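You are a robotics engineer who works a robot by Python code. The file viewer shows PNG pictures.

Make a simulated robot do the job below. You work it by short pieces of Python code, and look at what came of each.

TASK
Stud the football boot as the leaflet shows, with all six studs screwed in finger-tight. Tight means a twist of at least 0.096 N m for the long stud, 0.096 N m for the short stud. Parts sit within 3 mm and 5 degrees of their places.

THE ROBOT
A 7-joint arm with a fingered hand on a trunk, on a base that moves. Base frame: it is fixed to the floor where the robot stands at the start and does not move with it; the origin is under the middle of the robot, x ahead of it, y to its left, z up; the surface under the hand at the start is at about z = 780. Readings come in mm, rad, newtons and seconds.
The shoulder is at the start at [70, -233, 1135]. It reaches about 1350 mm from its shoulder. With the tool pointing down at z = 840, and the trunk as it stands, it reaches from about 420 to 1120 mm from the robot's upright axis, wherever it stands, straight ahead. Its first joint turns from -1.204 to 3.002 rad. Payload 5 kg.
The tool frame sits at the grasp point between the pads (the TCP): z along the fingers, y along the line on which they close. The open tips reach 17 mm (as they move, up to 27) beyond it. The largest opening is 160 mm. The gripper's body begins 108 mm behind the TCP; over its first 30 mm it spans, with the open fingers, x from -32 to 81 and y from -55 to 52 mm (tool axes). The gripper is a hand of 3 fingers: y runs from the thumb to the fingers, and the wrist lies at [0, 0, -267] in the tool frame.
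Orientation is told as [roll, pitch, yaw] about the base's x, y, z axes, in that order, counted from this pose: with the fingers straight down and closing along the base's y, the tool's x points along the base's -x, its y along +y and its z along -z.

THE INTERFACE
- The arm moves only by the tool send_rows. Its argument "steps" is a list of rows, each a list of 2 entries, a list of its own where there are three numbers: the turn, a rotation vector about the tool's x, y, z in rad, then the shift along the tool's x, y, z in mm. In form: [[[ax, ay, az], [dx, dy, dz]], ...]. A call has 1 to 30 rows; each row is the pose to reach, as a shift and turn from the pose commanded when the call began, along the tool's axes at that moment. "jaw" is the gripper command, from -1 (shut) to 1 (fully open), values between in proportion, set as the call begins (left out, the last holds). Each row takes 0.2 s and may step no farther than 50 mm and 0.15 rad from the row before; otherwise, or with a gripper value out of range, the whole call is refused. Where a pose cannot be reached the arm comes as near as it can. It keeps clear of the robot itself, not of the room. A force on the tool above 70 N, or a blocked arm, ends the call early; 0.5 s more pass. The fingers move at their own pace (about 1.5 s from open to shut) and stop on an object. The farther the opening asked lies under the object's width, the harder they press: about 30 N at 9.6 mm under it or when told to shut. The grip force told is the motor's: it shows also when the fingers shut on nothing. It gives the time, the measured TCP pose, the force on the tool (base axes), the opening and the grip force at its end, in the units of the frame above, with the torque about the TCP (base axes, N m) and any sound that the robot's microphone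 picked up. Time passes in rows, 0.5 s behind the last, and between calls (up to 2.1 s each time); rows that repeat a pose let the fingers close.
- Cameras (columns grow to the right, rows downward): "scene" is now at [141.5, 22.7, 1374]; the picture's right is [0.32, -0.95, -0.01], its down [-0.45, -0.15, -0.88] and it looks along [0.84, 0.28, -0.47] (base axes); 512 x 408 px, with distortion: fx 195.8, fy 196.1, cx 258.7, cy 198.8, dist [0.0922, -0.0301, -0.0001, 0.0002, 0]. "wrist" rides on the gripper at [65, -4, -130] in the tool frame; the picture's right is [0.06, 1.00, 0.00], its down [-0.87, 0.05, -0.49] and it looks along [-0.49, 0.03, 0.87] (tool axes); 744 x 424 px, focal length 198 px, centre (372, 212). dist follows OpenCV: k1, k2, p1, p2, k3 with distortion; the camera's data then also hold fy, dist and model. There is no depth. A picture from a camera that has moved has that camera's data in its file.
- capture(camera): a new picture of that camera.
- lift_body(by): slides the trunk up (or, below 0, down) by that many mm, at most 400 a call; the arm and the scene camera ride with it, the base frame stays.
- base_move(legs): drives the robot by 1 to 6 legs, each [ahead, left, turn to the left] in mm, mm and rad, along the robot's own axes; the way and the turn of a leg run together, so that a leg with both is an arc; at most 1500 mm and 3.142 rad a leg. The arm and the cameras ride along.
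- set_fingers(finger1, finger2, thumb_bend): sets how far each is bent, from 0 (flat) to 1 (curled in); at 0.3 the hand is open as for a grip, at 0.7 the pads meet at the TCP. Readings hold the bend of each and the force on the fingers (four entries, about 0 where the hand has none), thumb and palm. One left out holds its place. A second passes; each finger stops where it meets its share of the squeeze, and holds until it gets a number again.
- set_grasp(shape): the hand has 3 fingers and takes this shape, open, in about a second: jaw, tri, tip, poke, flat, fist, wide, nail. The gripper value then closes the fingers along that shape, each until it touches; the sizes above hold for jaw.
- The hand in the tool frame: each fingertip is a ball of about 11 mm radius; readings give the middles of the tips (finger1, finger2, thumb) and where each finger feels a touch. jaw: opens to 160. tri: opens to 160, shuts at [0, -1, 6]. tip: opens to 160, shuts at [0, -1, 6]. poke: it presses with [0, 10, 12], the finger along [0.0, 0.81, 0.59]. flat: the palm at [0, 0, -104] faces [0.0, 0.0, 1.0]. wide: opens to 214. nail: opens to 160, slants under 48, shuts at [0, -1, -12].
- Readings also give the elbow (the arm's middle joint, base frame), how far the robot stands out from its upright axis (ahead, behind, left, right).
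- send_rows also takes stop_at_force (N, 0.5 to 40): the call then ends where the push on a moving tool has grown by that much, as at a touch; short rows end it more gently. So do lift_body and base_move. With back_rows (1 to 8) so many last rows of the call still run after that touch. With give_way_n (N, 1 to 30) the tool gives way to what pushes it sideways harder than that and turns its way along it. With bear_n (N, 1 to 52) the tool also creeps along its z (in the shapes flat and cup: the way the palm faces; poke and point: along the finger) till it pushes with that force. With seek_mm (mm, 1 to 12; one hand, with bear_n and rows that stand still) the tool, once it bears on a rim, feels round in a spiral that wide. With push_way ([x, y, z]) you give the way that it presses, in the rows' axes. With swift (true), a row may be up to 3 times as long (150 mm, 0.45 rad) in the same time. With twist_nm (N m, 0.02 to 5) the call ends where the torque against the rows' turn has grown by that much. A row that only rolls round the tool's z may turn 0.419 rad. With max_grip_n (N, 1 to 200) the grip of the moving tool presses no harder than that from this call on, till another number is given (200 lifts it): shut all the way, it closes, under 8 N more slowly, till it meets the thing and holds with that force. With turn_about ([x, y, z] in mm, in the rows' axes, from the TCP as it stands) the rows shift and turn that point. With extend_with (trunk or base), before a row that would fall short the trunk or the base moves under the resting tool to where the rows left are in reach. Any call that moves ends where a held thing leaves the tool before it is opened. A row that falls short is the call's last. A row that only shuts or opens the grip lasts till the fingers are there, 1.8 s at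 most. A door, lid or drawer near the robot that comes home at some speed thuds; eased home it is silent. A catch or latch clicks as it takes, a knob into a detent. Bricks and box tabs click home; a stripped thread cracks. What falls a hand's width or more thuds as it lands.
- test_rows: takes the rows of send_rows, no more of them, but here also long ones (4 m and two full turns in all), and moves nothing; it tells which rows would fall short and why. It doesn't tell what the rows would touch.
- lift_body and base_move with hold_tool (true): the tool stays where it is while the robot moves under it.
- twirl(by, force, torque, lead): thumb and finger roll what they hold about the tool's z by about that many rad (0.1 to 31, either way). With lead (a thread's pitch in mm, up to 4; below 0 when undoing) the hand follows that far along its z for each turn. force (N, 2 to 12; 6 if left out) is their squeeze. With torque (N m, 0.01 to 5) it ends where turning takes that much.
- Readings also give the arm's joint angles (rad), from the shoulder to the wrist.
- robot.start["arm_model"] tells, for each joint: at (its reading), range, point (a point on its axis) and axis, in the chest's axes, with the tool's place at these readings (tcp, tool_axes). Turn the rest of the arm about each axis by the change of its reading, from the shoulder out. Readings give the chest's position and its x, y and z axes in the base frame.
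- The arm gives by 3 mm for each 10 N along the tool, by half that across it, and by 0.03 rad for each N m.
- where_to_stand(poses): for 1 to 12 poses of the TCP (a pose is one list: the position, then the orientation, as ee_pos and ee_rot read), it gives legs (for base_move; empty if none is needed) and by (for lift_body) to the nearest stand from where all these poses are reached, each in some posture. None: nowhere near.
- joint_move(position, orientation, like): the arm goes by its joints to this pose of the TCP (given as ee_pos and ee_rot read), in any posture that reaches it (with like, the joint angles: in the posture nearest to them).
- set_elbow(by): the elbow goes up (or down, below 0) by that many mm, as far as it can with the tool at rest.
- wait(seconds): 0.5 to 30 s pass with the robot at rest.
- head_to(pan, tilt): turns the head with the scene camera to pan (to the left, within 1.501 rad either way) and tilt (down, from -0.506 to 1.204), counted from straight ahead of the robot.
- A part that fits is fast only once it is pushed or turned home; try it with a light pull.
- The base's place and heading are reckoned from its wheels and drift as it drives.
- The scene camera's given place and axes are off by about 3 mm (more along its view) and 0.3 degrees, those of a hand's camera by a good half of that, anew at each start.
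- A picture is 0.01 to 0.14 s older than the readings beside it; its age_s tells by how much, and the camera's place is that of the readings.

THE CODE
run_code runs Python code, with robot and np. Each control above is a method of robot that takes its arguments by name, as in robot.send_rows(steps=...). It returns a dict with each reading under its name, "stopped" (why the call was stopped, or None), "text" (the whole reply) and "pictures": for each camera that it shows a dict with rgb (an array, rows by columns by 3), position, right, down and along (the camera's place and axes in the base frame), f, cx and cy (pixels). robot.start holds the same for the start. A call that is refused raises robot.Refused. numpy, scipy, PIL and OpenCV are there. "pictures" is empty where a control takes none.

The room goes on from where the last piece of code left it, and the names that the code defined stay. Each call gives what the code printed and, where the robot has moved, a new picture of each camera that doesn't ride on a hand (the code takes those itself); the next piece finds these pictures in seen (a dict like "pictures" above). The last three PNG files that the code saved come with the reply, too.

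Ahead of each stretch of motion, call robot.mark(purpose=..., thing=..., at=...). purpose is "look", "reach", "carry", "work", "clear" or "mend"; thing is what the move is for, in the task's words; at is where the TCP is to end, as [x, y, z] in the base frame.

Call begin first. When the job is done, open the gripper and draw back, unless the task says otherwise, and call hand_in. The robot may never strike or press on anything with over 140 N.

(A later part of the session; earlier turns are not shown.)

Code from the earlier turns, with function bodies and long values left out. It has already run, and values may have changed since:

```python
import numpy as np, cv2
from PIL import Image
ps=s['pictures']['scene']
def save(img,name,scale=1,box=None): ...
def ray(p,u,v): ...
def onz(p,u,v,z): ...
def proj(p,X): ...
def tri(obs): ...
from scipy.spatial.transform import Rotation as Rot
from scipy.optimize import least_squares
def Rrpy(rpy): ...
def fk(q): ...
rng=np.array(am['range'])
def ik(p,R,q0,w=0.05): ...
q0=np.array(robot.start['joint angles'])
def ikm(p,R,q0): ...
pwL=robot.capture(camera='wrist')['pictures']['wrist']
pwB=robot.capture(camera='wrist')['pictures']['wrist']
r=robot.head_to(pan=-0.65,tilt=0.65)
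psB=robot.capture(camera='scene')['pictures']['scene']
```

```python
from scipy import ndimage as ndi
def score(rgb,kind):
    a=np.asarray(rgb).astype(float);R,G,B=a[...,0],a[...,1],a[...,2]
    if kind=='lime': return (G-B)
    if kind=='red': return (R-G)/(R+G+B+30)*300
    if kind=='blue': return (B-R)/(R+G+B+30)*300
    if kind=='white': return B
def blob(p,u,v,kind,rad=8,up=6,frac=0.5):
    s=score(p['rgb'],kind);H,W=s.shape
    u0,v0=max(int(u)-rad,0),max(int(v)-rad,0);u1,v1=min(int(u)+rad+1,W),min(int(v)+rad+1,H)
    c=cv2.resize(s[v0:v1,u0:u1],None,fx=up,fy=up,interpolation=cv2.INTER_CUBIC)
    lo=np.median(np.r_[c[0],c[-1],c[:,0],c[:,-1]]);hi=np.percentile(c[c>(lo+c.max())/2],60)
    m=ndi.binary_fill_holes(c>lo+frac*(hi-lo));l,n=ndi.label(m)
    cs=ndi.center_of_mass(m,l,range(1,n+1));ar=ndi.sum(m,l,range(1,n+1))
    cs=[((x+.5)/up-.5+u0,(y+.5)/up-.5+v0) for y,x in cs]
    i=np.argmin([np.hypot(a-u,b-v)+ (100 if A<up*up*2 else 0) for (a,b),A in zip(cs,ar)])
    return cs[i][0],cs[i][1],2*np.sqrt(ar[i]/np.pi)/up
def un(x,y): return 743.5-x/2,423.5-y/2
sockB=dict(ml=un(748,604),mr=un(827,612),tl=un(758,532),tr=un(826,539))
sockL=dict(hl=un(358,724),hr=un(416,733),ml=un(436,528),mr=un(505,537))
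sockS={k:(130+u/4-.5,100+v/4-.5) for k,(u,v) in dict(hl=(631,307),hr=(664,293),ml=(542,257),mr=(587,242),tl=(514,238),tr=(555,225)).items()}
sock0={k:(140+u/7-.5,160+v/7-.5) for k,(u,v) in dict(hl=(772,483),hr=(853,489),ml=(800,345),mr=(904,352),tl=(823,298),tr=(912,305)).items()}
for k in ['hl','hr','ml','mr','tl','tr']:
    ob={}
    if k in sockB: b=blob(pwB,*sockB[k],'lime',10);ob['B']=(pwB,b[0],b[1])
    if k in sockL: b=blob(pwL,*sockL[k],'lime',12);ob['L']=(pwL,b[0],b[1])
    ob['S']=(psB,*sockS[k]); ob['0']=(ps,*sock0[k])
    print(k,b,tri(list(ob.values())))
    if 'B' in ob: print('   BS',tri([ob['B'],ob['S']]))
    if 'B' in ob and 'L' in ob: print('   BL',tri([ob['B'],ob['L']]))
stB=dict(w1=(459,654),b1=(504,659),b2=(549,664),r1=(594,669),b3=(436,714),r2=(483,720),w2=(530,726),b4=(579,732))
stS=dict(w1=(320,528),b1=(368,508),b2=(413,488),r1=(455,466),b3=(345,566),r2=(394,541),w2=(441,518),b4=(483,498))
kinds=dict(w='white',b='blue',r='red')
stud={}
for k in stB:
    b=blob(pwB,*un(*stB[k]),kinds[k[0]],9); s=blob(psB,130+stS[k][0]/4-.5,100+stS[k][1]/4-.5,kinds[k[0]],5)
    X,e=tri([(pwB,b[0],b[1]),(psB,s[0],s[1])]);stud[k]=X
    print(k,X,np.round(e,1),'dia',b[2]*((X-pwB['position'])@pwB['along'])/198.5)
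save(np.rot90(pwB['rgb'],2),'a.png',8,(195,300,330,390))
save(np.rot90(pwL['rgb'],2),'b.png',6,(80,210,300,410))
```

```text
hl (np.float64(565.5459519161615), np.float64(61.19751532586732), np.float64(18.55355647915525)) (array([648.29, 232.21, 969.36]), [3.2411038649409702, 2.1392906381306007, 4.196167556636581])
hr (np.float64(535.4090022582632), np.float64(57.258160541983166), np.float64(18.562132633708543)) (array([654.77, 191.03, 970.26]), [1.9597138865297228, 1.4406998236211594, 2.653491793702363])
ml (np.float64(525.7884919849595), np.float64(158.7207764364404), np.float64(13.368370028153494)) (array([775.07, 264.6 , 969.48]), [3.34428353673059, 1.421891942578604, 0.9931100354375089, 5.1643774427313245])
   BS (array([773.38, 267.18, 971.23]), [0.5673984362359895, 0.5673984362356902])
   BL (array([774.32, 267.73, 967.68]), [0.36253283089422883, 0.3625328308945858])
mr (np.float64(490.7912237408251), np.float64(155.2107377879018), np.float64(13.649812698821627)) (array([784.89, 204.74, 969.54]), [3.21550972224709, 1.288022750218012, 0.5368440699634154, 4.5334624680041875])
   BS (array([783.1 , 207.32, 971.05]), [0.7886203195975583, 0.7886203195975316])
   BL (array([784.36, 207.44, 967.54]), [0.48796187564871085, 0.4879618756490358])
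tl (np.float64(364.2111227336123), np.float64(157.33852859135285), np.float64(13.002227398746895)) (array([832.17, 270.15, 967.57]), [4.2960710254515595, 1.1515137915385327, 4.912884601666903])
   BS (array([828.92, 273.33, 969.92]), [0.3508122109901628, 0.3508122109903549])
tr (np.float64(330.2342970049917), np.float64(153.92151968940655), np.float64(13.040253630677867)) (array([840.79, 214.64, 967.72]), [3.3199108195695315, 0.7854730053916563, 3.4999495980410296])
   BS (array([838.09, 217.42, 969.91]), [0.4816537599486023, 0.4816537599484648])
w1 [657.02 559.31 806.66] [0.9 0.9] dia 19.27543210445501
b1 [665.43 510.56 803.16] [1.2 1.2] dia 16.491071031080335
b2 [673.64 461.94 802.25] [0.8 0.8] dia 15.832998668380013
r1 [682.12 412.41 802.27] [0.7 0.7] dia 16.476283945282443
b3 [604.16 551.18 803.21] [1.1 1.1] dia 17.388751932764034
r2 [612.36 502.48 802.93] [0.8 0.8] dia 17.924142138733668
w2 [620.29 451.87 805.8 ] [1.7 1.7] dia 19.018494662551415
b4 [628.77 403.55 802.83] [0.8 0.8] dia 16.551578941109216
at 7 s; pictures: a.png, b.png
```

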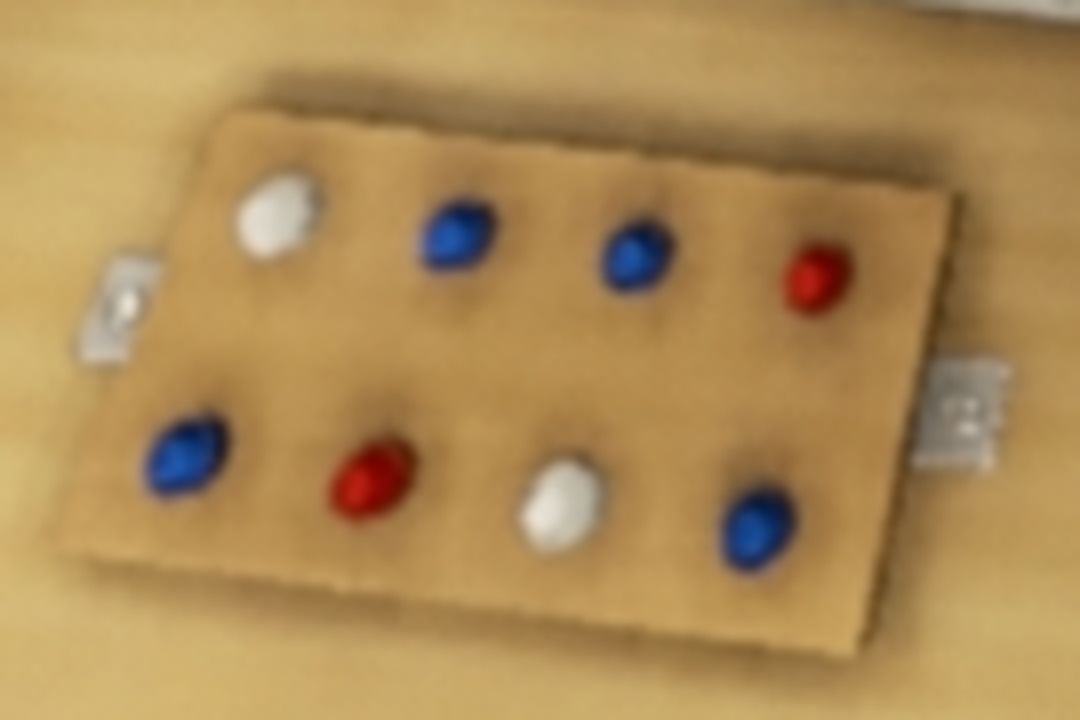

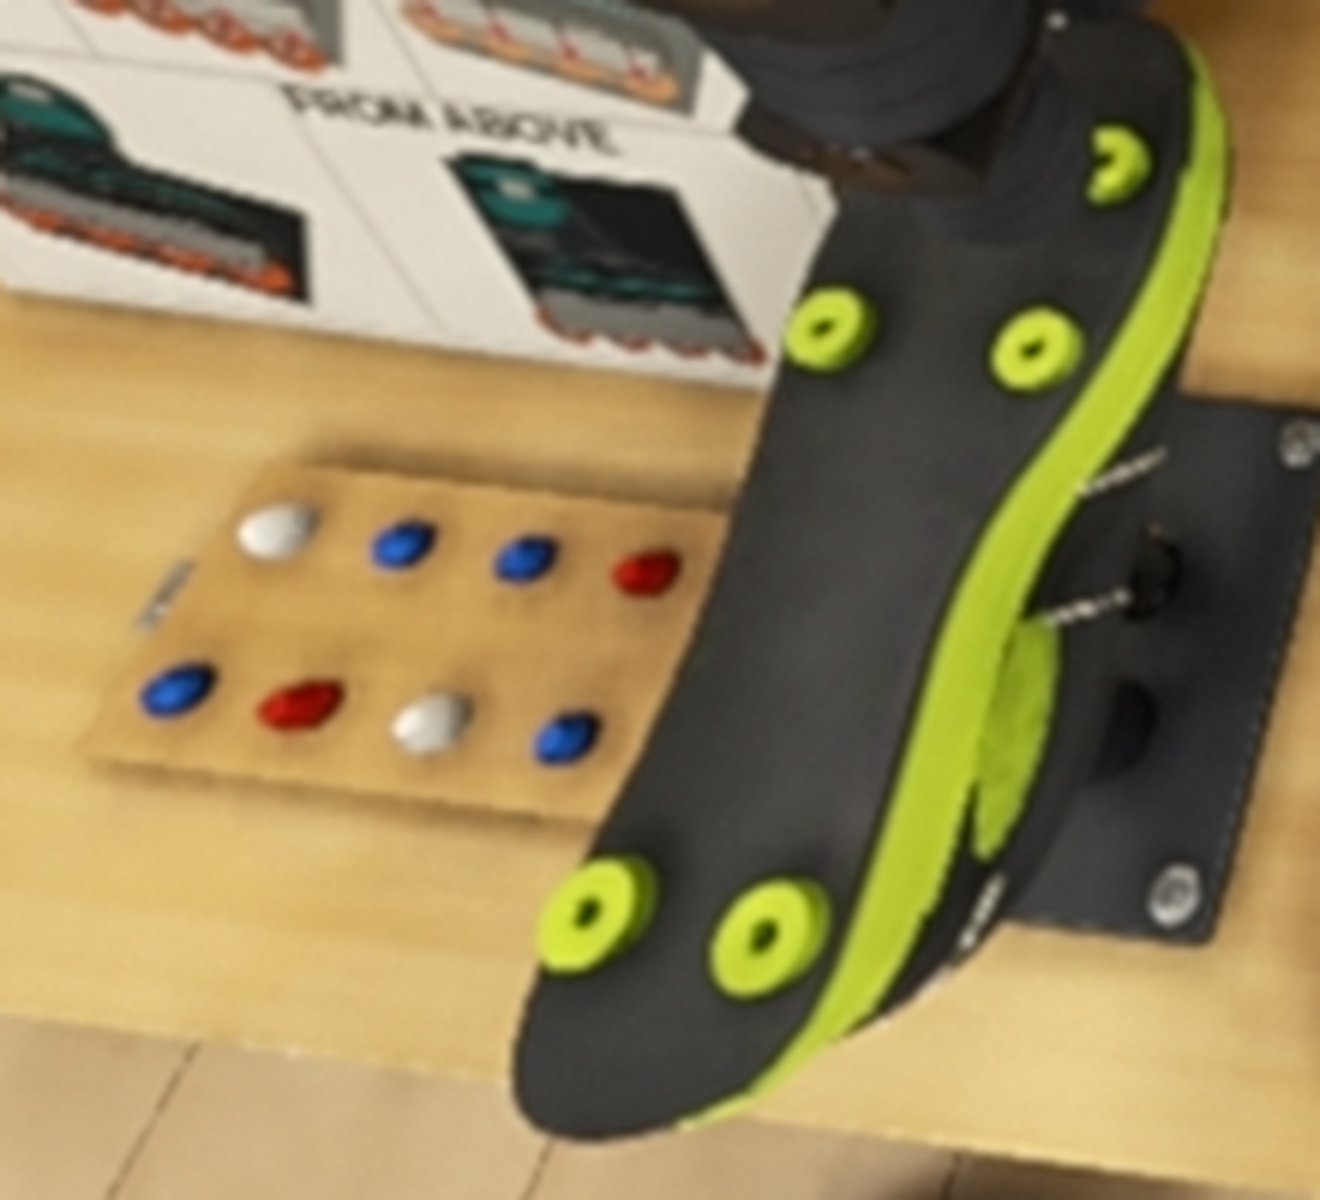

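```python
from scipy.spatial.transform import Slerp
from scipy.interpolate import CubicSpline, PchipInterpolator
last=r
pics=[]
def cur(): return np.array(last['ee_pos'],float),Rrpy(last['ee_rot'])
def brief(r):
    print({k:r.get(k) for k in ['stopped','t','ee_pos','ee_rot','wrist_force','ft_torque','opening','finger_force','fingertips','finger forces','joint angles']})
    ex=[l for l in r['text'].split('\n') if l.split(':')[0] not in ('t','ee_pos','ee_rot','wrist_force','ft_torque','opening','finger_force','shape','bend','finger forces','fingertips','joint angles','elbow','trunk travel left (down, up)','robot x, y, heading','stands out','chest position','chest axes','head pan, tilt')]
    if ex: print('   ',ex)
def mkrows(way,rpy,step=35,rstep=0.11,hold=0,n=None,ease=True,p0=None,Rs=None):
    pc,Rc=cur()
    if p0 is not None: pc=np.array(p0,float)
    if Rs is not None: Rc=Rs
    P=np.vstack([pc]+[np.array(w,float) for w in way])
    d=np.r_[0,np.cumsum(np.linalg.norm(np.diff(P,axis=0),axis=1)+1e-6)]
    f=PchipInterpolator(d,P) if len(P)>2 else (lambda s: P[0]+(P[1]-P[0])*s/d[-1])
    rv=Rot.from_matrix(Rc.T@Rrpy(rpy)).as_rotvec() if rpy is not None else np.zeros(3)
    k=1.3 if ease else 1
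    if n is None: n=max(1,int(np.ceil(max(d[-1]/step,np.linalg.norm(rv)/rstep)*k)))
    rows=[]
    for i in range(1,n+1):
        t=i/n; s=(0.5*t+0.5*(0.5-0.5*np.cos(np.pi*t))) if ease else t
        rows.append([(rv*s).tolist(),(Rc.T@(f(s*d[-1])-pc)).tolist()])
    return rows+[rows[-1]]*hold
def go(way,rpy,step=35,rstep=0.11,hold=0,n=None,ease=True,test=False,**kw):
    global last
    rows=mkrows(way,rpy,step,rstep,hold,n,ease)
    if test: print(robot.test_rows(steps=rows)['text']);return
    last=robot.send_rows(steps=rows,**kw);brief(last);return last
def wpic(name=None,scale=2,box=None):
    p=robot.capture(camera='wrist')['pictures']['wrist'];p=dict(p)
    p['ee_pos']=np.array(last['ee_pos']);p['ee_rot']=np.array(last['ee_rot']);p['tips']=np.array(last['fingertips'])
    pics.append(p)
    if name: save(np.rot90(p['rgb'],2),name,scale,box)
    return p
def jaw(mm): return mm/80-1
robot.mark(purpose="reach",thing="long stud (red) in the rack",at=[682,412,815])
last=robot.set_grasp(shape='tip');brief(last)
go([[700,320,1075]],[0,0,0.17],test=True)
go([[700,320,1075]],[0,0,0.17],jaw=jaw(30),n=7,hold=1)
p=wpic('w.png')
```

```text
{'stopped': None, 't': 7.8, 'ee_pos': [807.2, 280.4, 1175.1], 'ee_rot': [0.001, 0.001, 0.2], 'wrist_force': [0.3, -0.7, -0.4], 'ft_torque': [-0.01, 0.01, -0.01], 'opening': 160.1, 'finger_force': 0.2, 'fingertips': [[15.1, 89.5, 6.3], [-14.9, 90.3, 5.4], [0.1, -91.2, 4.4]], 'finger forces': [0.0, 0.0, 0.1, 0.0, 0.0, 0.0], 'joint angles': [-0.401, 2.562, 0.302, 1.534, -1.257, 0.888, 0.483]}
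every row is in reach
fingertips at the last pose, as now bent (base frame): [[669.0, 407.0, 1070.0], [699.0, 412.0, 1070.0], [715.0, 230.0, 1071.0]]
{'stopped': None, 't': 10.6, 'ee_pos': [699.7, 319.6, 1076.3], 'ee_rot': [0.002, 0.001, 0.173], 'wrist_force': [-0.4, 0.9, 0.1], 'ft_torque': [-0.01, 0.01, 0.01], 'opening': 30.0, 'finger_force': 0.1, 'fingertips': [[15.2, 24.3, 7.2], [-14.2, 23.6, 6.1], [-0.4, -26.1, 3.9]], 'finger forces': [0.0, 0.1, 0.0, 0.1, 0.0, 0.0], 'joint angles': [-0.314, 2.381, 0.38, 1.943, -1.189, 0.674, 0.826]}
    ["joints allow a turn about the tool's z of: [2.094, -3.84]"]
at 11 s; pictures: scene, w.png
```

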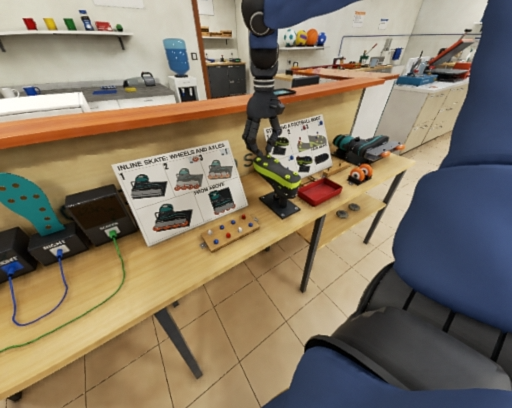

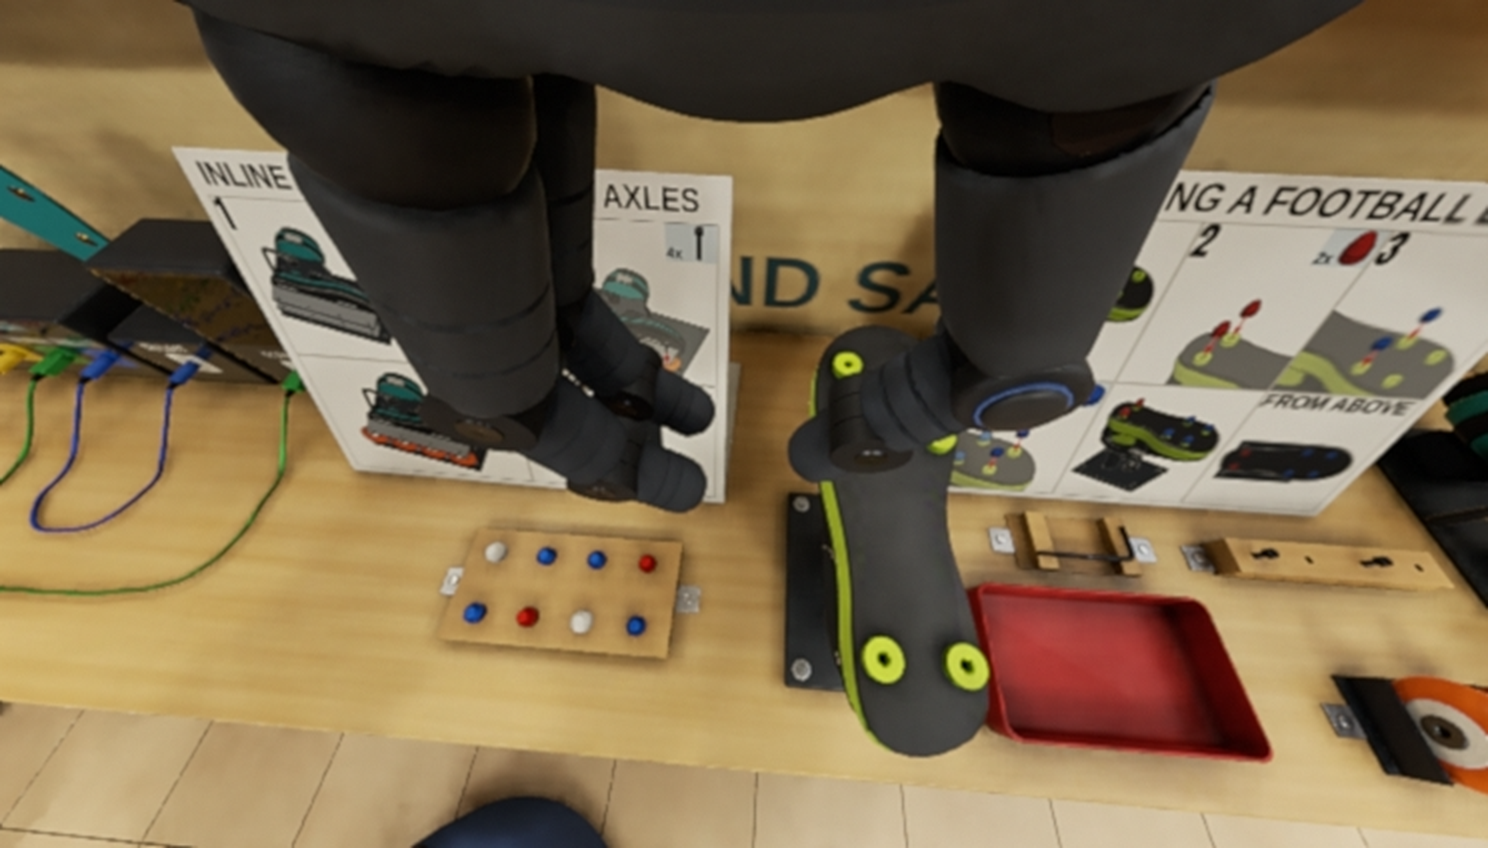

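```python
pwC=p
def toolcam(p):
    R=Rrpy(p['ee_rot']);q=dict(p)
    q['position']=R.T@(p['position']-p['ee_pos'])
    for k in('right','down','along'): q[k]=R.T@p[k]
    return q
tc=toolcam(pwC);print({k:np.round(tc[k],4).tolist() for k in('position','right','down','along')})
def onx(p,u,v,x):
    o,d=ray(p,u,v); return o+d*(x-o[0])/d[0]
print('f1 knuckle disc',onx(tc,*un(600,488),27),'f1 mid disc',onx(tc,*un(484,430),30),'thumb disc',onx(tc,*un(870,453),12),onx(tc,*un(1022,400),15))
def overlay(p,circles,name,box,scale,lines=()):
    im=cv2.resize(np.ascontiguousarray(p['rgb']).astype(np.uint8),None,fx=scale,fy=scale,interpolation=cv2.INTER_CUBIC)
    for pts,col in circles:
        uv=(proj(p,pts)+.5)*scale-.5
        cv2.polylines(im,[np.round(uv*8).astype(np.int32)],False,col,1,cv2.LINE_AA,3)
    u0,v0,u1,v1=[int(round(b)) for b in box]
    im=im[max(v0,0)*scale:v1*scale,max(u0,0)*scale:u1*scale]
    Image.fromarray(np.rot90(im,2) if 'dist' not in p else im).save(name)
T=np.linspace(0,2*np.pi,49)
def circ(c,r,n=(0,0,1)):
    n=np.array(n,float);n/=np.linalg.norm(n);a=np.cross(n,[1,0.01,0]);a/=np.linalg.norm(a);b=np.cross(n,a)
    return np.array(c)+r*(np.outer(np.cos(T),a)+np.outer(np.sin(T),b))
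overlay(tc,[(circ(t,11,t-tc['position']),(255,0,0)) for t in pwC['tips']],'a.png',(220,130,520,290),5)
def hole(p,u,v,rad=3):
    s=score(p['rgb'],'lime');up=8
    u0,v0=int(round(u))-rad-2,int(round(v))-rad-2;n=2*rad+5
    c=cv2.resize(s[v0:v0+n,u0:u0+n],None,fx=up,fy=up,interpolation=cv2.INTER_CUBIC)
    yy,xx=np.mgrid[:n*up,:n*up];xx=(xx+.5)/up-.5+u0;yy=(yy+.5)/up-.5+v0
    for _ in range(3):
        m=np.hypot(xx-u,yy-v)<rad
        hi=np.percentile(c[m],90);lo=c[m].min()
        w=np.clip(hi-0.3*(hi-lo)-c,0,None)*m
        u,v=(w*xx).sum()/w.sum(),(w*yy).sum()/w.sum()
    return u,v
hC=dict(hl=hole(pwC,*un(883,660),5),hr=hole(pwC,*un(966,666),5),tl=hole(pwC,*un(846,363),3))
hB={k:hole(pwB,*sockB[k],3) for k in sockB}
hL={k:hole(pwL,*sockL[k],4 if k[0]=='h' else 3) for k in sockL}
print(hC,hB,hL)
for k in('hl','hr'): print(k,tri([(pwC,*hC[k]),(pwL,*hL[k])]),tri([(pwC,*hC[k]),(psB,*sockS[k])]))
print('tl',tri([(pwC,*hC['tl']),(pwB,*hB['tl'])]))
for k in('ml','mr'): print(k,tri([(pwB,*hB[k]),(pwL,*hL[k])]))
save(np.rot90(pwC['rgb'],2),'b.png',12,(415,305,510,360))
```

```text
{'position': [65.1305, -3.407, -129.242], 'right': [0.063, 0.9981, -0.0008], 'down': [-0.8693, 0.0545, -0.4913], 'along': [-0.4902, 0.0317, 0.871]}
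f1 knuckle disc [ 27.    41.42 -17.72] f1 mid disc [ 30.    51.82 -58.05] thumb disc [ 12.   -38.25 -20.72] [ 15.   -60.53 -56.98]
{'hl': (np.float64(301.7877837895055), np.float64(93.88475668345295)), 'hr': (np.float64(260.3850196642912), np.float64(90.52620536761347)), 'tl': (np.float64(319.4038726056861), np.float64(241.21757121820173))} {'ml': (np.float64(369.17992780322595), np.float64(121.22734973937882)), 'mr': (np.float64(329.3694500550286), np.float64(116.82902965665268)), 'tl': (np.float64(363.9636004961661), np.float64(157.1769213804495)), 'tr': (np.float64(329.92362498971477), np.float64(153.81139297438557))} {'hl': (np.float64(565.4531539358329), np.float64(61.31255440324371)), 'hr': (np.float64(535.9600938274725), np.float64(57.34944594746241)), 'ml': (np.float64(526.361267575031), np.float64(158.8522060846759)), 'mr': (np.float64(491.40094657877853), np.float64(155.08156843389108))}
hl (array([647.12, 234.74, 970.89]), [0.2220695932073869, 0.22206959320738068]) (array([647.52, 234.68, 969.46]), [0.3067149053294003, 0.30671490532947626])
hr (array([653.81, 193.76, 970.49]), [0.3728475661834205, 0.3728475661830875]) (array([654.02, 193.71, 970.8 ]), [0.33412907420885096, 0.334129074208883])
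tl (array([827.74, 272.95, 974.66]), [0.09839285307763976, 0.09839285307762675])
ml (array([774.12, 267.7 , 969.03]), [0.441512124518666, 0.44151212451872435])
mr (array([783.94, 207.45, 968.92]), [0.34477898555854347, 0.34477898555845])
at 11 s; pictures: a.png, b.png
```

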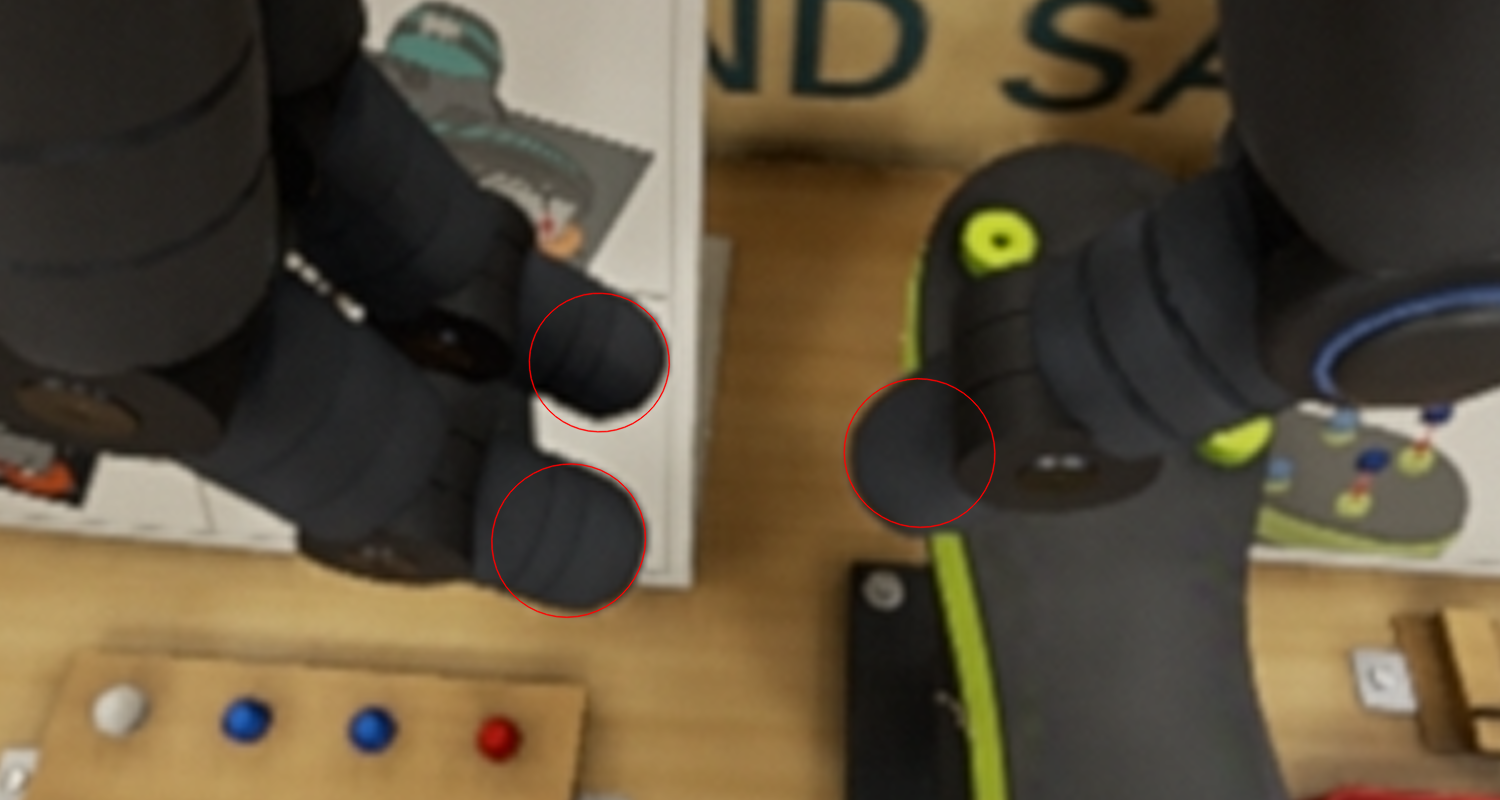

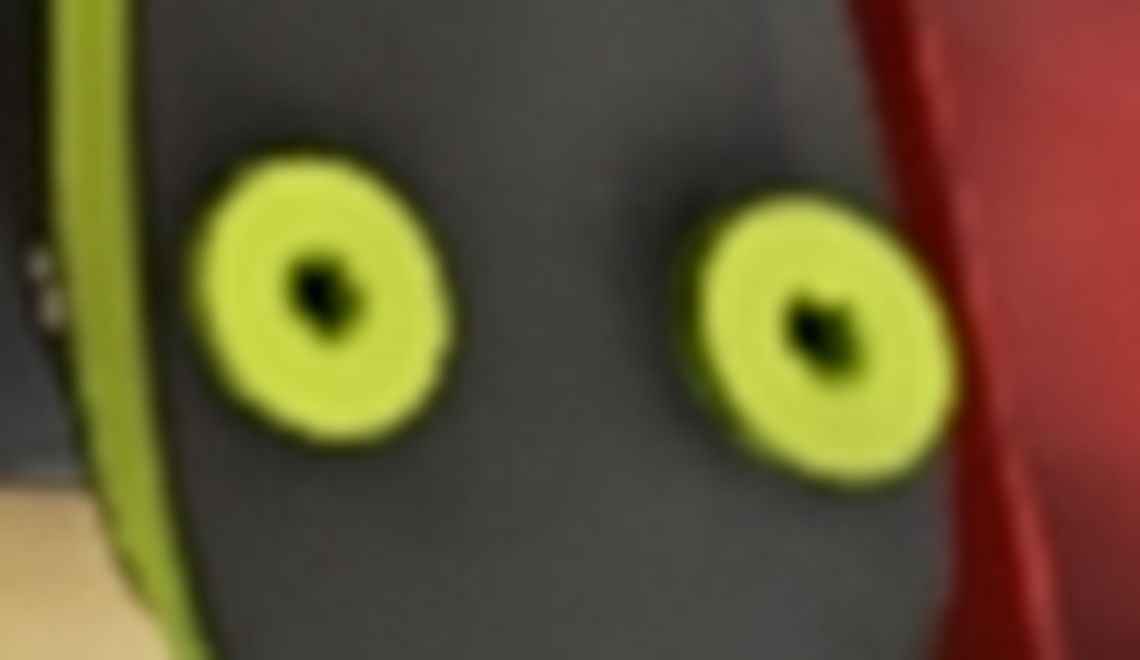

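```python
robot.mark(purpose="reach",thing="long stud (red) in the rack",at=[682,412,813])
go([[686,392,990],[682,412,850]],[0,0,0.17],hold=1)
p=wpic('w.png');pwD=p
save(np.rot90(p['rgb'],2),'a.png',7,(200,190,420,330))
```

```text
{'stopped': None, 't': 13.2, 'ee_pos': [682.2, 412.2, 850.4], 'ee_rot': [-0.005, -0.001, 0.164], 'wrist_force': [-0.2, 0.6, -0.2], 'ft_torque': [0.02, 0.02, 0.0], 'opening': 30.4, 'finger_force': 0.1, 'fingertips': [[15.3, 25.5, 5.7], [-15.5, 25.8, 5.9], [0.3, -26.8, 4.3]], 'finger forces': [0.1, 0.0, 0.0, 0.0, 0.1, 0.0], 'joint angles': [-0.688, 2.388, 0.469, 2.114, -0.934, 0.312, 1.15]}
    ["joints allow a turn about the tool's z of: [1.92, -4.189]"]
at 13 s; pictures: scene, w.png, a.png
```

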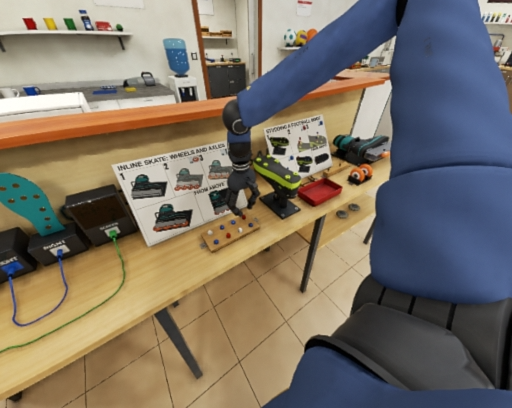

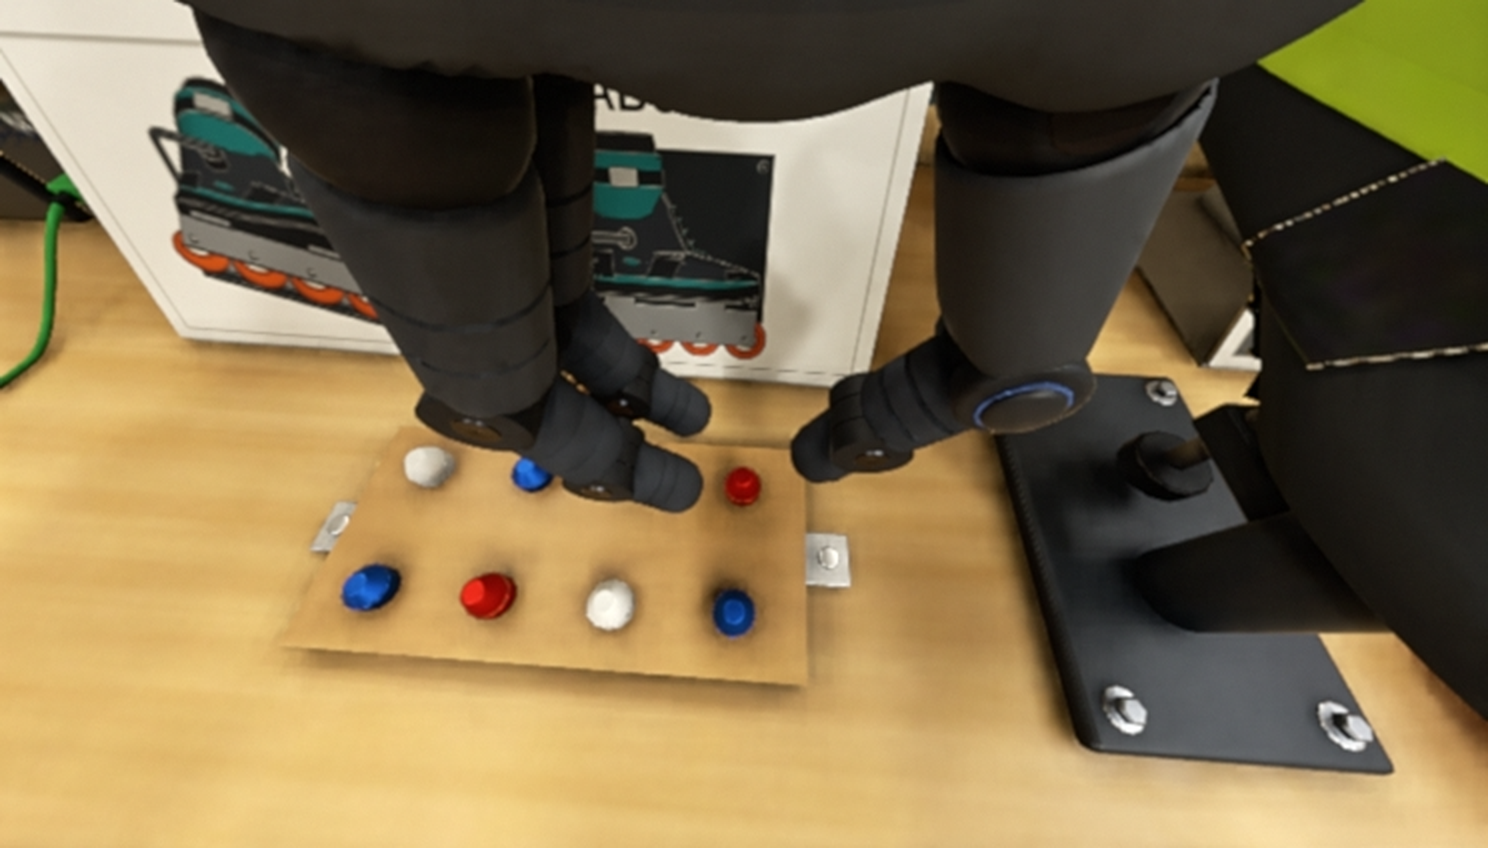

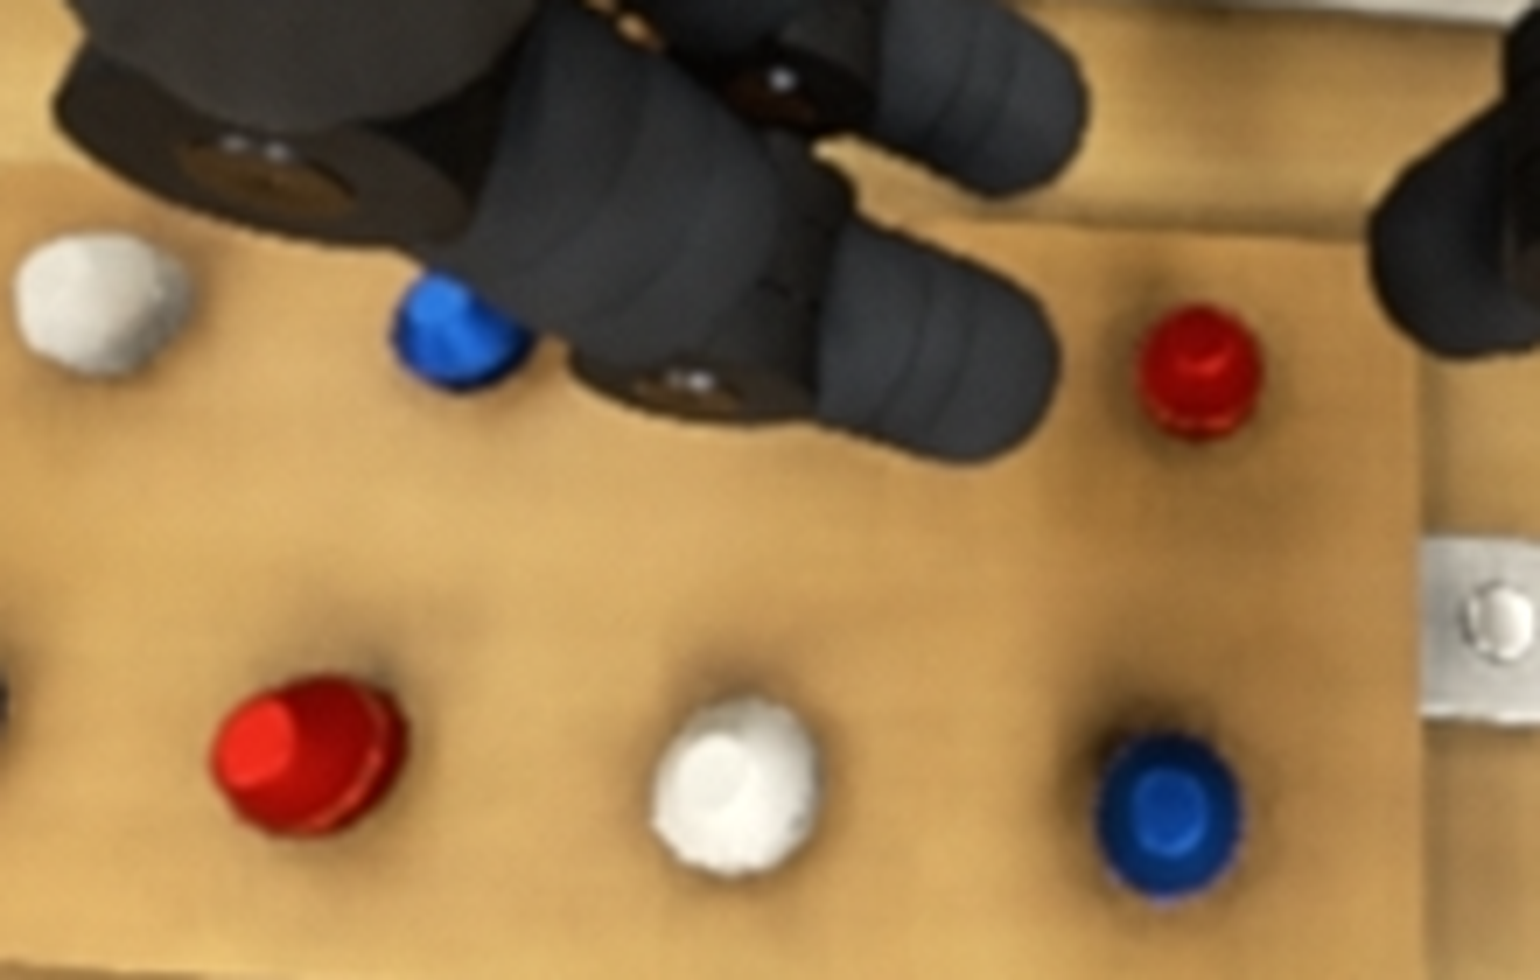

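```python
def contour(p,u,v,kind,rad=16,up=8,frac=0.5):
    a=np.asarray(p['rgb']).astype(float)
    R,G,B=a[...,0],a[...,1],a[...,2]
    s={'red':(R-G)/(R+G+B+30)*300,'blue':(B-R)/(R+G+B+30)*300,'lime':G-B,'white':B,'redG':-G,'blueR':-R}[kind]
    u0,v0=max(int(u)-rad,0),max(int(v)-rad,0)
    c=cv2.resize(s[v0:int(v)+rad+1,u0:int(u)+rad+1],None,fx=up,fy=up,interpolation=cv2.INTER_CUBIC)
    lo=np.median(np.r_[c[0],c[-1],c[:,0],c[:,-1]]);hi=np.median(c[c>(lo+c.max())/2])
    m=ndi.binary_fill_holes(c>lo+frac*(hi-lo));l,n=ndi.label(m)
    k=l[int((v-v0+.5)*up),int((u-u0+.5)*up)]
    cn=max(cv2.findContours((l==k).astype(np.uint8),cv2.RETR_EXTERNAL,cv2.CHAIN_APPROX_NONE)[0],key=len)[:,0].astype(float)
    return (cn+.5)/up-.5+[u0,v0]
ang=np.linspace(0,2*np.pi,24,endpoint=False);DIR=np.stack([np.cos(ang),np.sin(ang)],1)
def supp(uv): return (uv@DIR.T).max(0)
def studpts(x,y,z0,sh,ax=(0,0,1)):
    r0,h0,r1,H=sh;c=np.array([x,y,z0]);ax=np.array(ax,float)
    return np.vstack([circ(c,r0,ax),circ(c+ax*h0,r0,ax),circ(c+ax*H,r1,ax)])
views=dict(B=pwB,C=pwC,D=pwD)
obs=[]
for vn,pp in views.items():
    for k in ['r1','r2','b1','b2','b3','b4']:
        if vn=='D' and k in('b1','b2'): continue
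        u,v=proj(pp,stud[k])[0]
        cn=contour(pp,u,v,'redG' if k[0]=='r' else 'blueR',rad=18 if vn=='D' else 9)
        obs.append((vn,k,supp(cn)))
names=['r1','r2','b1','b2','b3','b4']
def res(x):
    z0=x[0];shr=x[1:5];shb=x[5:9];P=x[9:21].reshape(6,2);off=dict(B=x[21:23],C=x[23:25],D=np.zeros(2));out=[]
    for vn,k,s in obs:
        i=names.index(k)
        out.append((supp(proj(views[vn],studpts(*P[i],z0,shr if k[0]=='r' else shb))+off[vn])-s))
    out.append(x[21:25]*3)
    out.append([(np.linalg.norm(P[1]-P[4])-50)*2,(np.linalg.norm(P[5]-P[4])-150)*2])
    return np.concatenate(out)
x0=np.r_[796,8.5,4,4,17,8.5,4,4,13,np.array([stud[k][:2] for k in names]).ravel(),0,0,0,0]
f=least_squares(res,x0);x=f.x
print('rms',np.sqrt(np.mean(f.fun**2)),'z0',x[0],'red',x[1:5],'blue',x[5:9],'off',x[21:]);P=x[9:21].reshape(6,2)
for k,q in zip(names,P): print(k,q)
print('dist',np.linalg.norm(P[0]-P[5]),np.linalg.norm(P[0]-P[3]),np.linalg.norm(P[2]-P[3]))
print('corner FR',tri([(pwD,*un(806,683)),(pwC,*un(667,657)),(pwB,*un(605,763))]))
cs=[]
for k,q in zip(names,P):
    sh=x[1:5] if k[0]=='r' else x[5:9]
    cs+=[(circ([*q,x[0]],sh[0]),(0,255,0)),(circ([*q,x[0]+sh[1]],sh[0]),(255,255,0)),(circ([*q,x[0]+sh[3]],sh[2]),(0,255,255))]
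overlay(pwD,cs,'a.png',(350,90,590,210),6)
```

```text
rms 0.4675472104883885 z0 798.1196235198003 red [ 9.42  2.72  6.04 12.43] blue [9.41 3.61 7.63 7.34] off [0.34 0.22 0.19 0.19]
r1 [682.21 412.36]
r2 [612.51 502.57]
b1 [666.12 511.49]
b2 [674.39 462.03]
b3 [604.18 551.96]
b4 [629.95 404.24]
dist 52.896682950718244 50.28357221174575 50.14891163260903
corner FR (array([611.97, 370.16, 795.46]), [0.49008103099891426, 0.3828148296061676, 0.4516301040671817])
at 13 s; pictures: a.png
```

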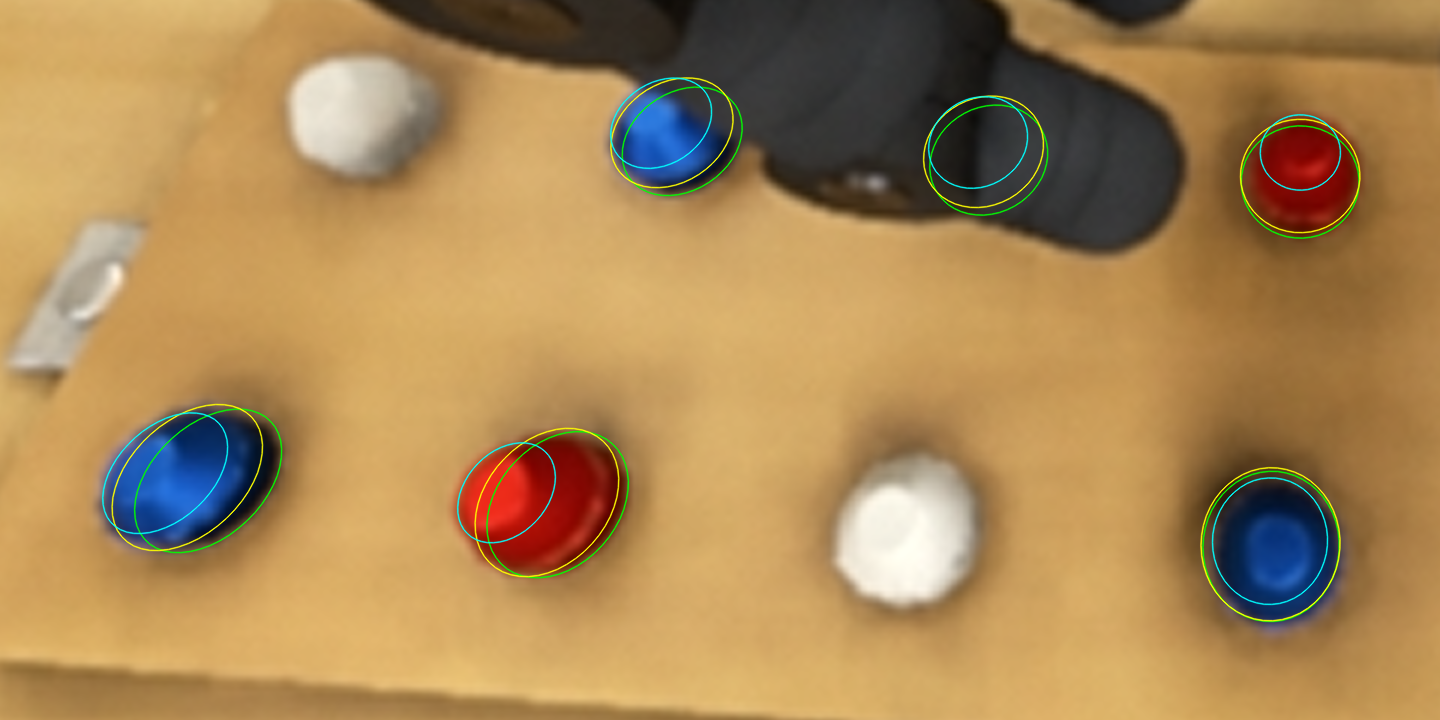

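```python
save(np.rot90(pwD['rgb'],2),'a.png',14,(165,275,265,315))
im=np.rot90(pwD['rgb'],2).astype(float)
save(np.clip(255*(im/255)**0.6,0,255),'b.png',14,(345,225,400,325))
```

```text
at 13 s; pictures: a.png, b.png
```

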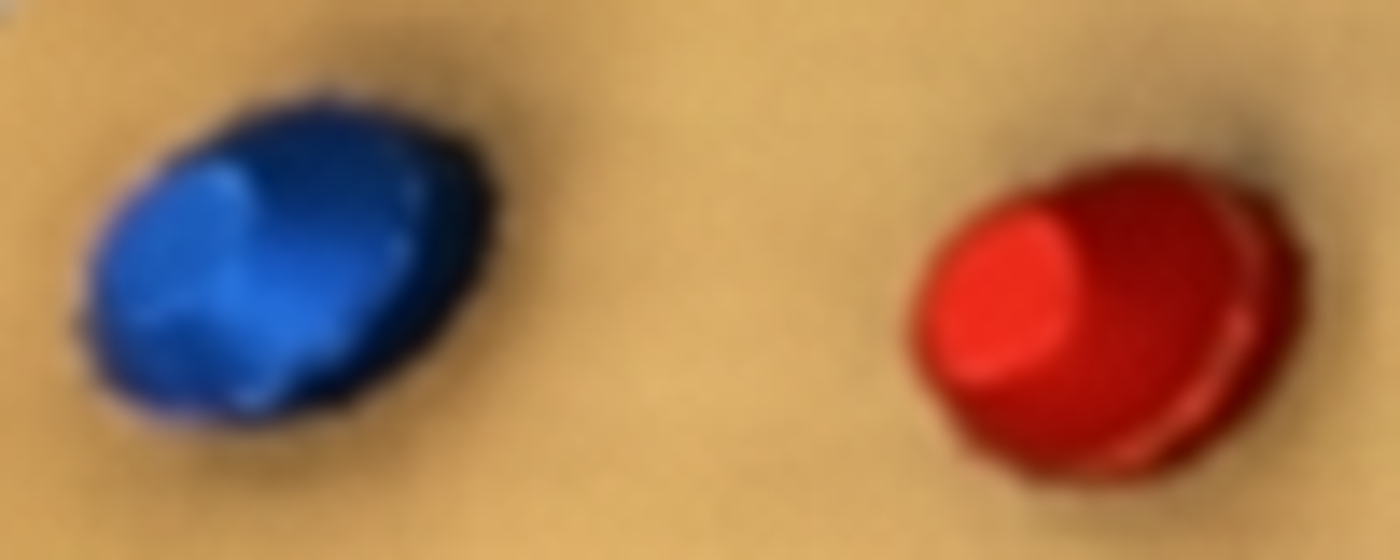

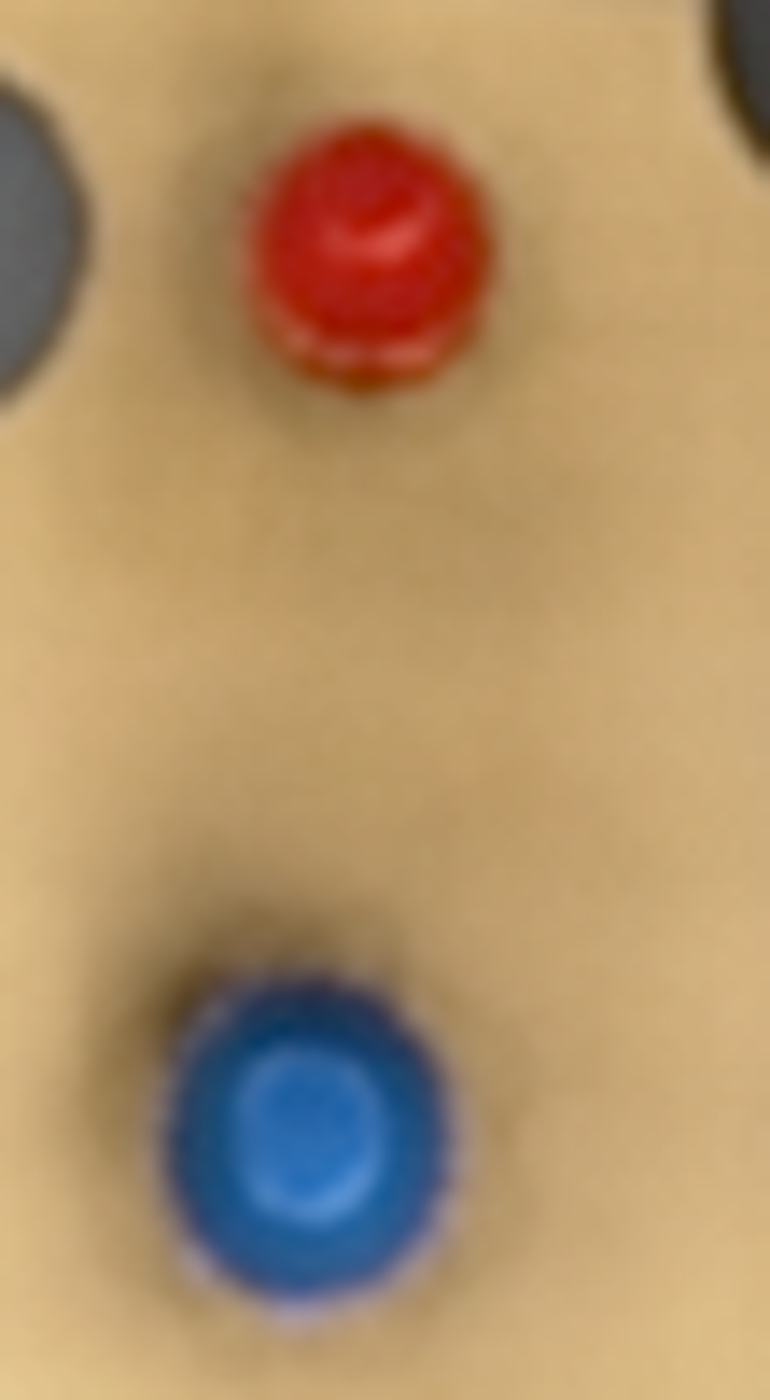

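```python
def unb(x,y,box,sc): return 743.5-(box[0]+x/sc),423.5-(box[1]+y/sc)
tops=[('b3',unb(172,240,(165,275),14)),('r2',unb(1000,297,(165,275),14)),('b4',unb(310,1133,(345,225),14)),('r1',unb(372,192,(345,225),14))]
def res(x):
    z0=x[0];shr=[x[1],x[2],4.2,x[3]];shb=[x[1],x[2],4.2,x[4]];P=x[9:21].reshape(6,2);off=dict(B=x[21:23],C=x[23:25],D=np.zeros(2));out=[]
    for vn,k,s in obs:
        i=names.index(k)
        out.append((supp(proj(views[vn],studpts(*P[i],z0,shr if k[0]=='r' else shb))+off[vn])+x[5+(k[0]=='r')]-s))
    for k,uv in tops:
        out.append(4*(proj(pwD,[*P[names.index(k)],z0+(x[3] if k[0]=='r' else x[4])])[0]-uv))
    out.append(x[21:25]*3);out.append(x[7:9])
    out.append([(np.linalg.norm(P[1]-P[4])-50)*2,(np.linalg.norm(P[5]-P[4])-150)*2])
    return np.concatenate(out)
x0=np.r_[796,8.5,4.7,15,11,0,0,0,0,P.ravel(),0,0,0,0]
f=least_squares(res,x0);x=f.x
print('rms',np.sqrt(np.mean(f.fun**2)),'z0,r0,h0,Hr,Hb,bias',x[:7],'off',x[21:]);P=x[9:21].reshape(6,2)
for k,q in zip(names,P): print(k,q)
ST=dict(zip(names,P))
cs=[]
for k,q in zip(names,P):
    H=x[3] if k[0]=='r' else x[4]
    cs+=[(circ([*q,x[0]],x[1]),(0,255,0)),(circ([*q,x[0]+x[2]],x[1]),(255,255,0)),(circ([*q,x[0]+H],4.2),(0,255,255))]
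overlay(pwD,cs,'a.png',(350,90,590,210),6)
for nm,a in dict(FR=((806,683),(667,657),(605,763)),BR=((806,449),(682,542),(628,648)),FL=((282,645),(441,638),(404,738))).items():
    print(nm,tri([(pwD,*un(*a[0])),(pwC,*un(*a[1])),(pwB,*un(*a[2]))]))
```

```text
rms 0.5898439318822909 z0,r0,h0,Hr,Hb,bias [798.26   9.79   5.35  15.51  11.77  -0.54  -0.48] off [0.32 0.56 0.22 0.41]
r1 [681.76 411.78]
r2 [612.29 502.17]
b1 [665.7  510.72]
b2 [673.94 461.36]
b3 [604.14 551.47]
b4 [629.15 403.33]
FR (array([611.97, 370.16, 795.46]), [0.49008103099891426, 0.3828148296061676, 0.4516301040671817])
BR (array([710.27, 386.47, 799.19]), [1.348172767817138, 0.6561041838867836, 0.6951769096771226])
FL (array([578.24, 573.16, 799.41]), [0.7262978580385875, 0.9070915341747164, 0.6728022770291165])
at 13 s; pictures: a.png
```

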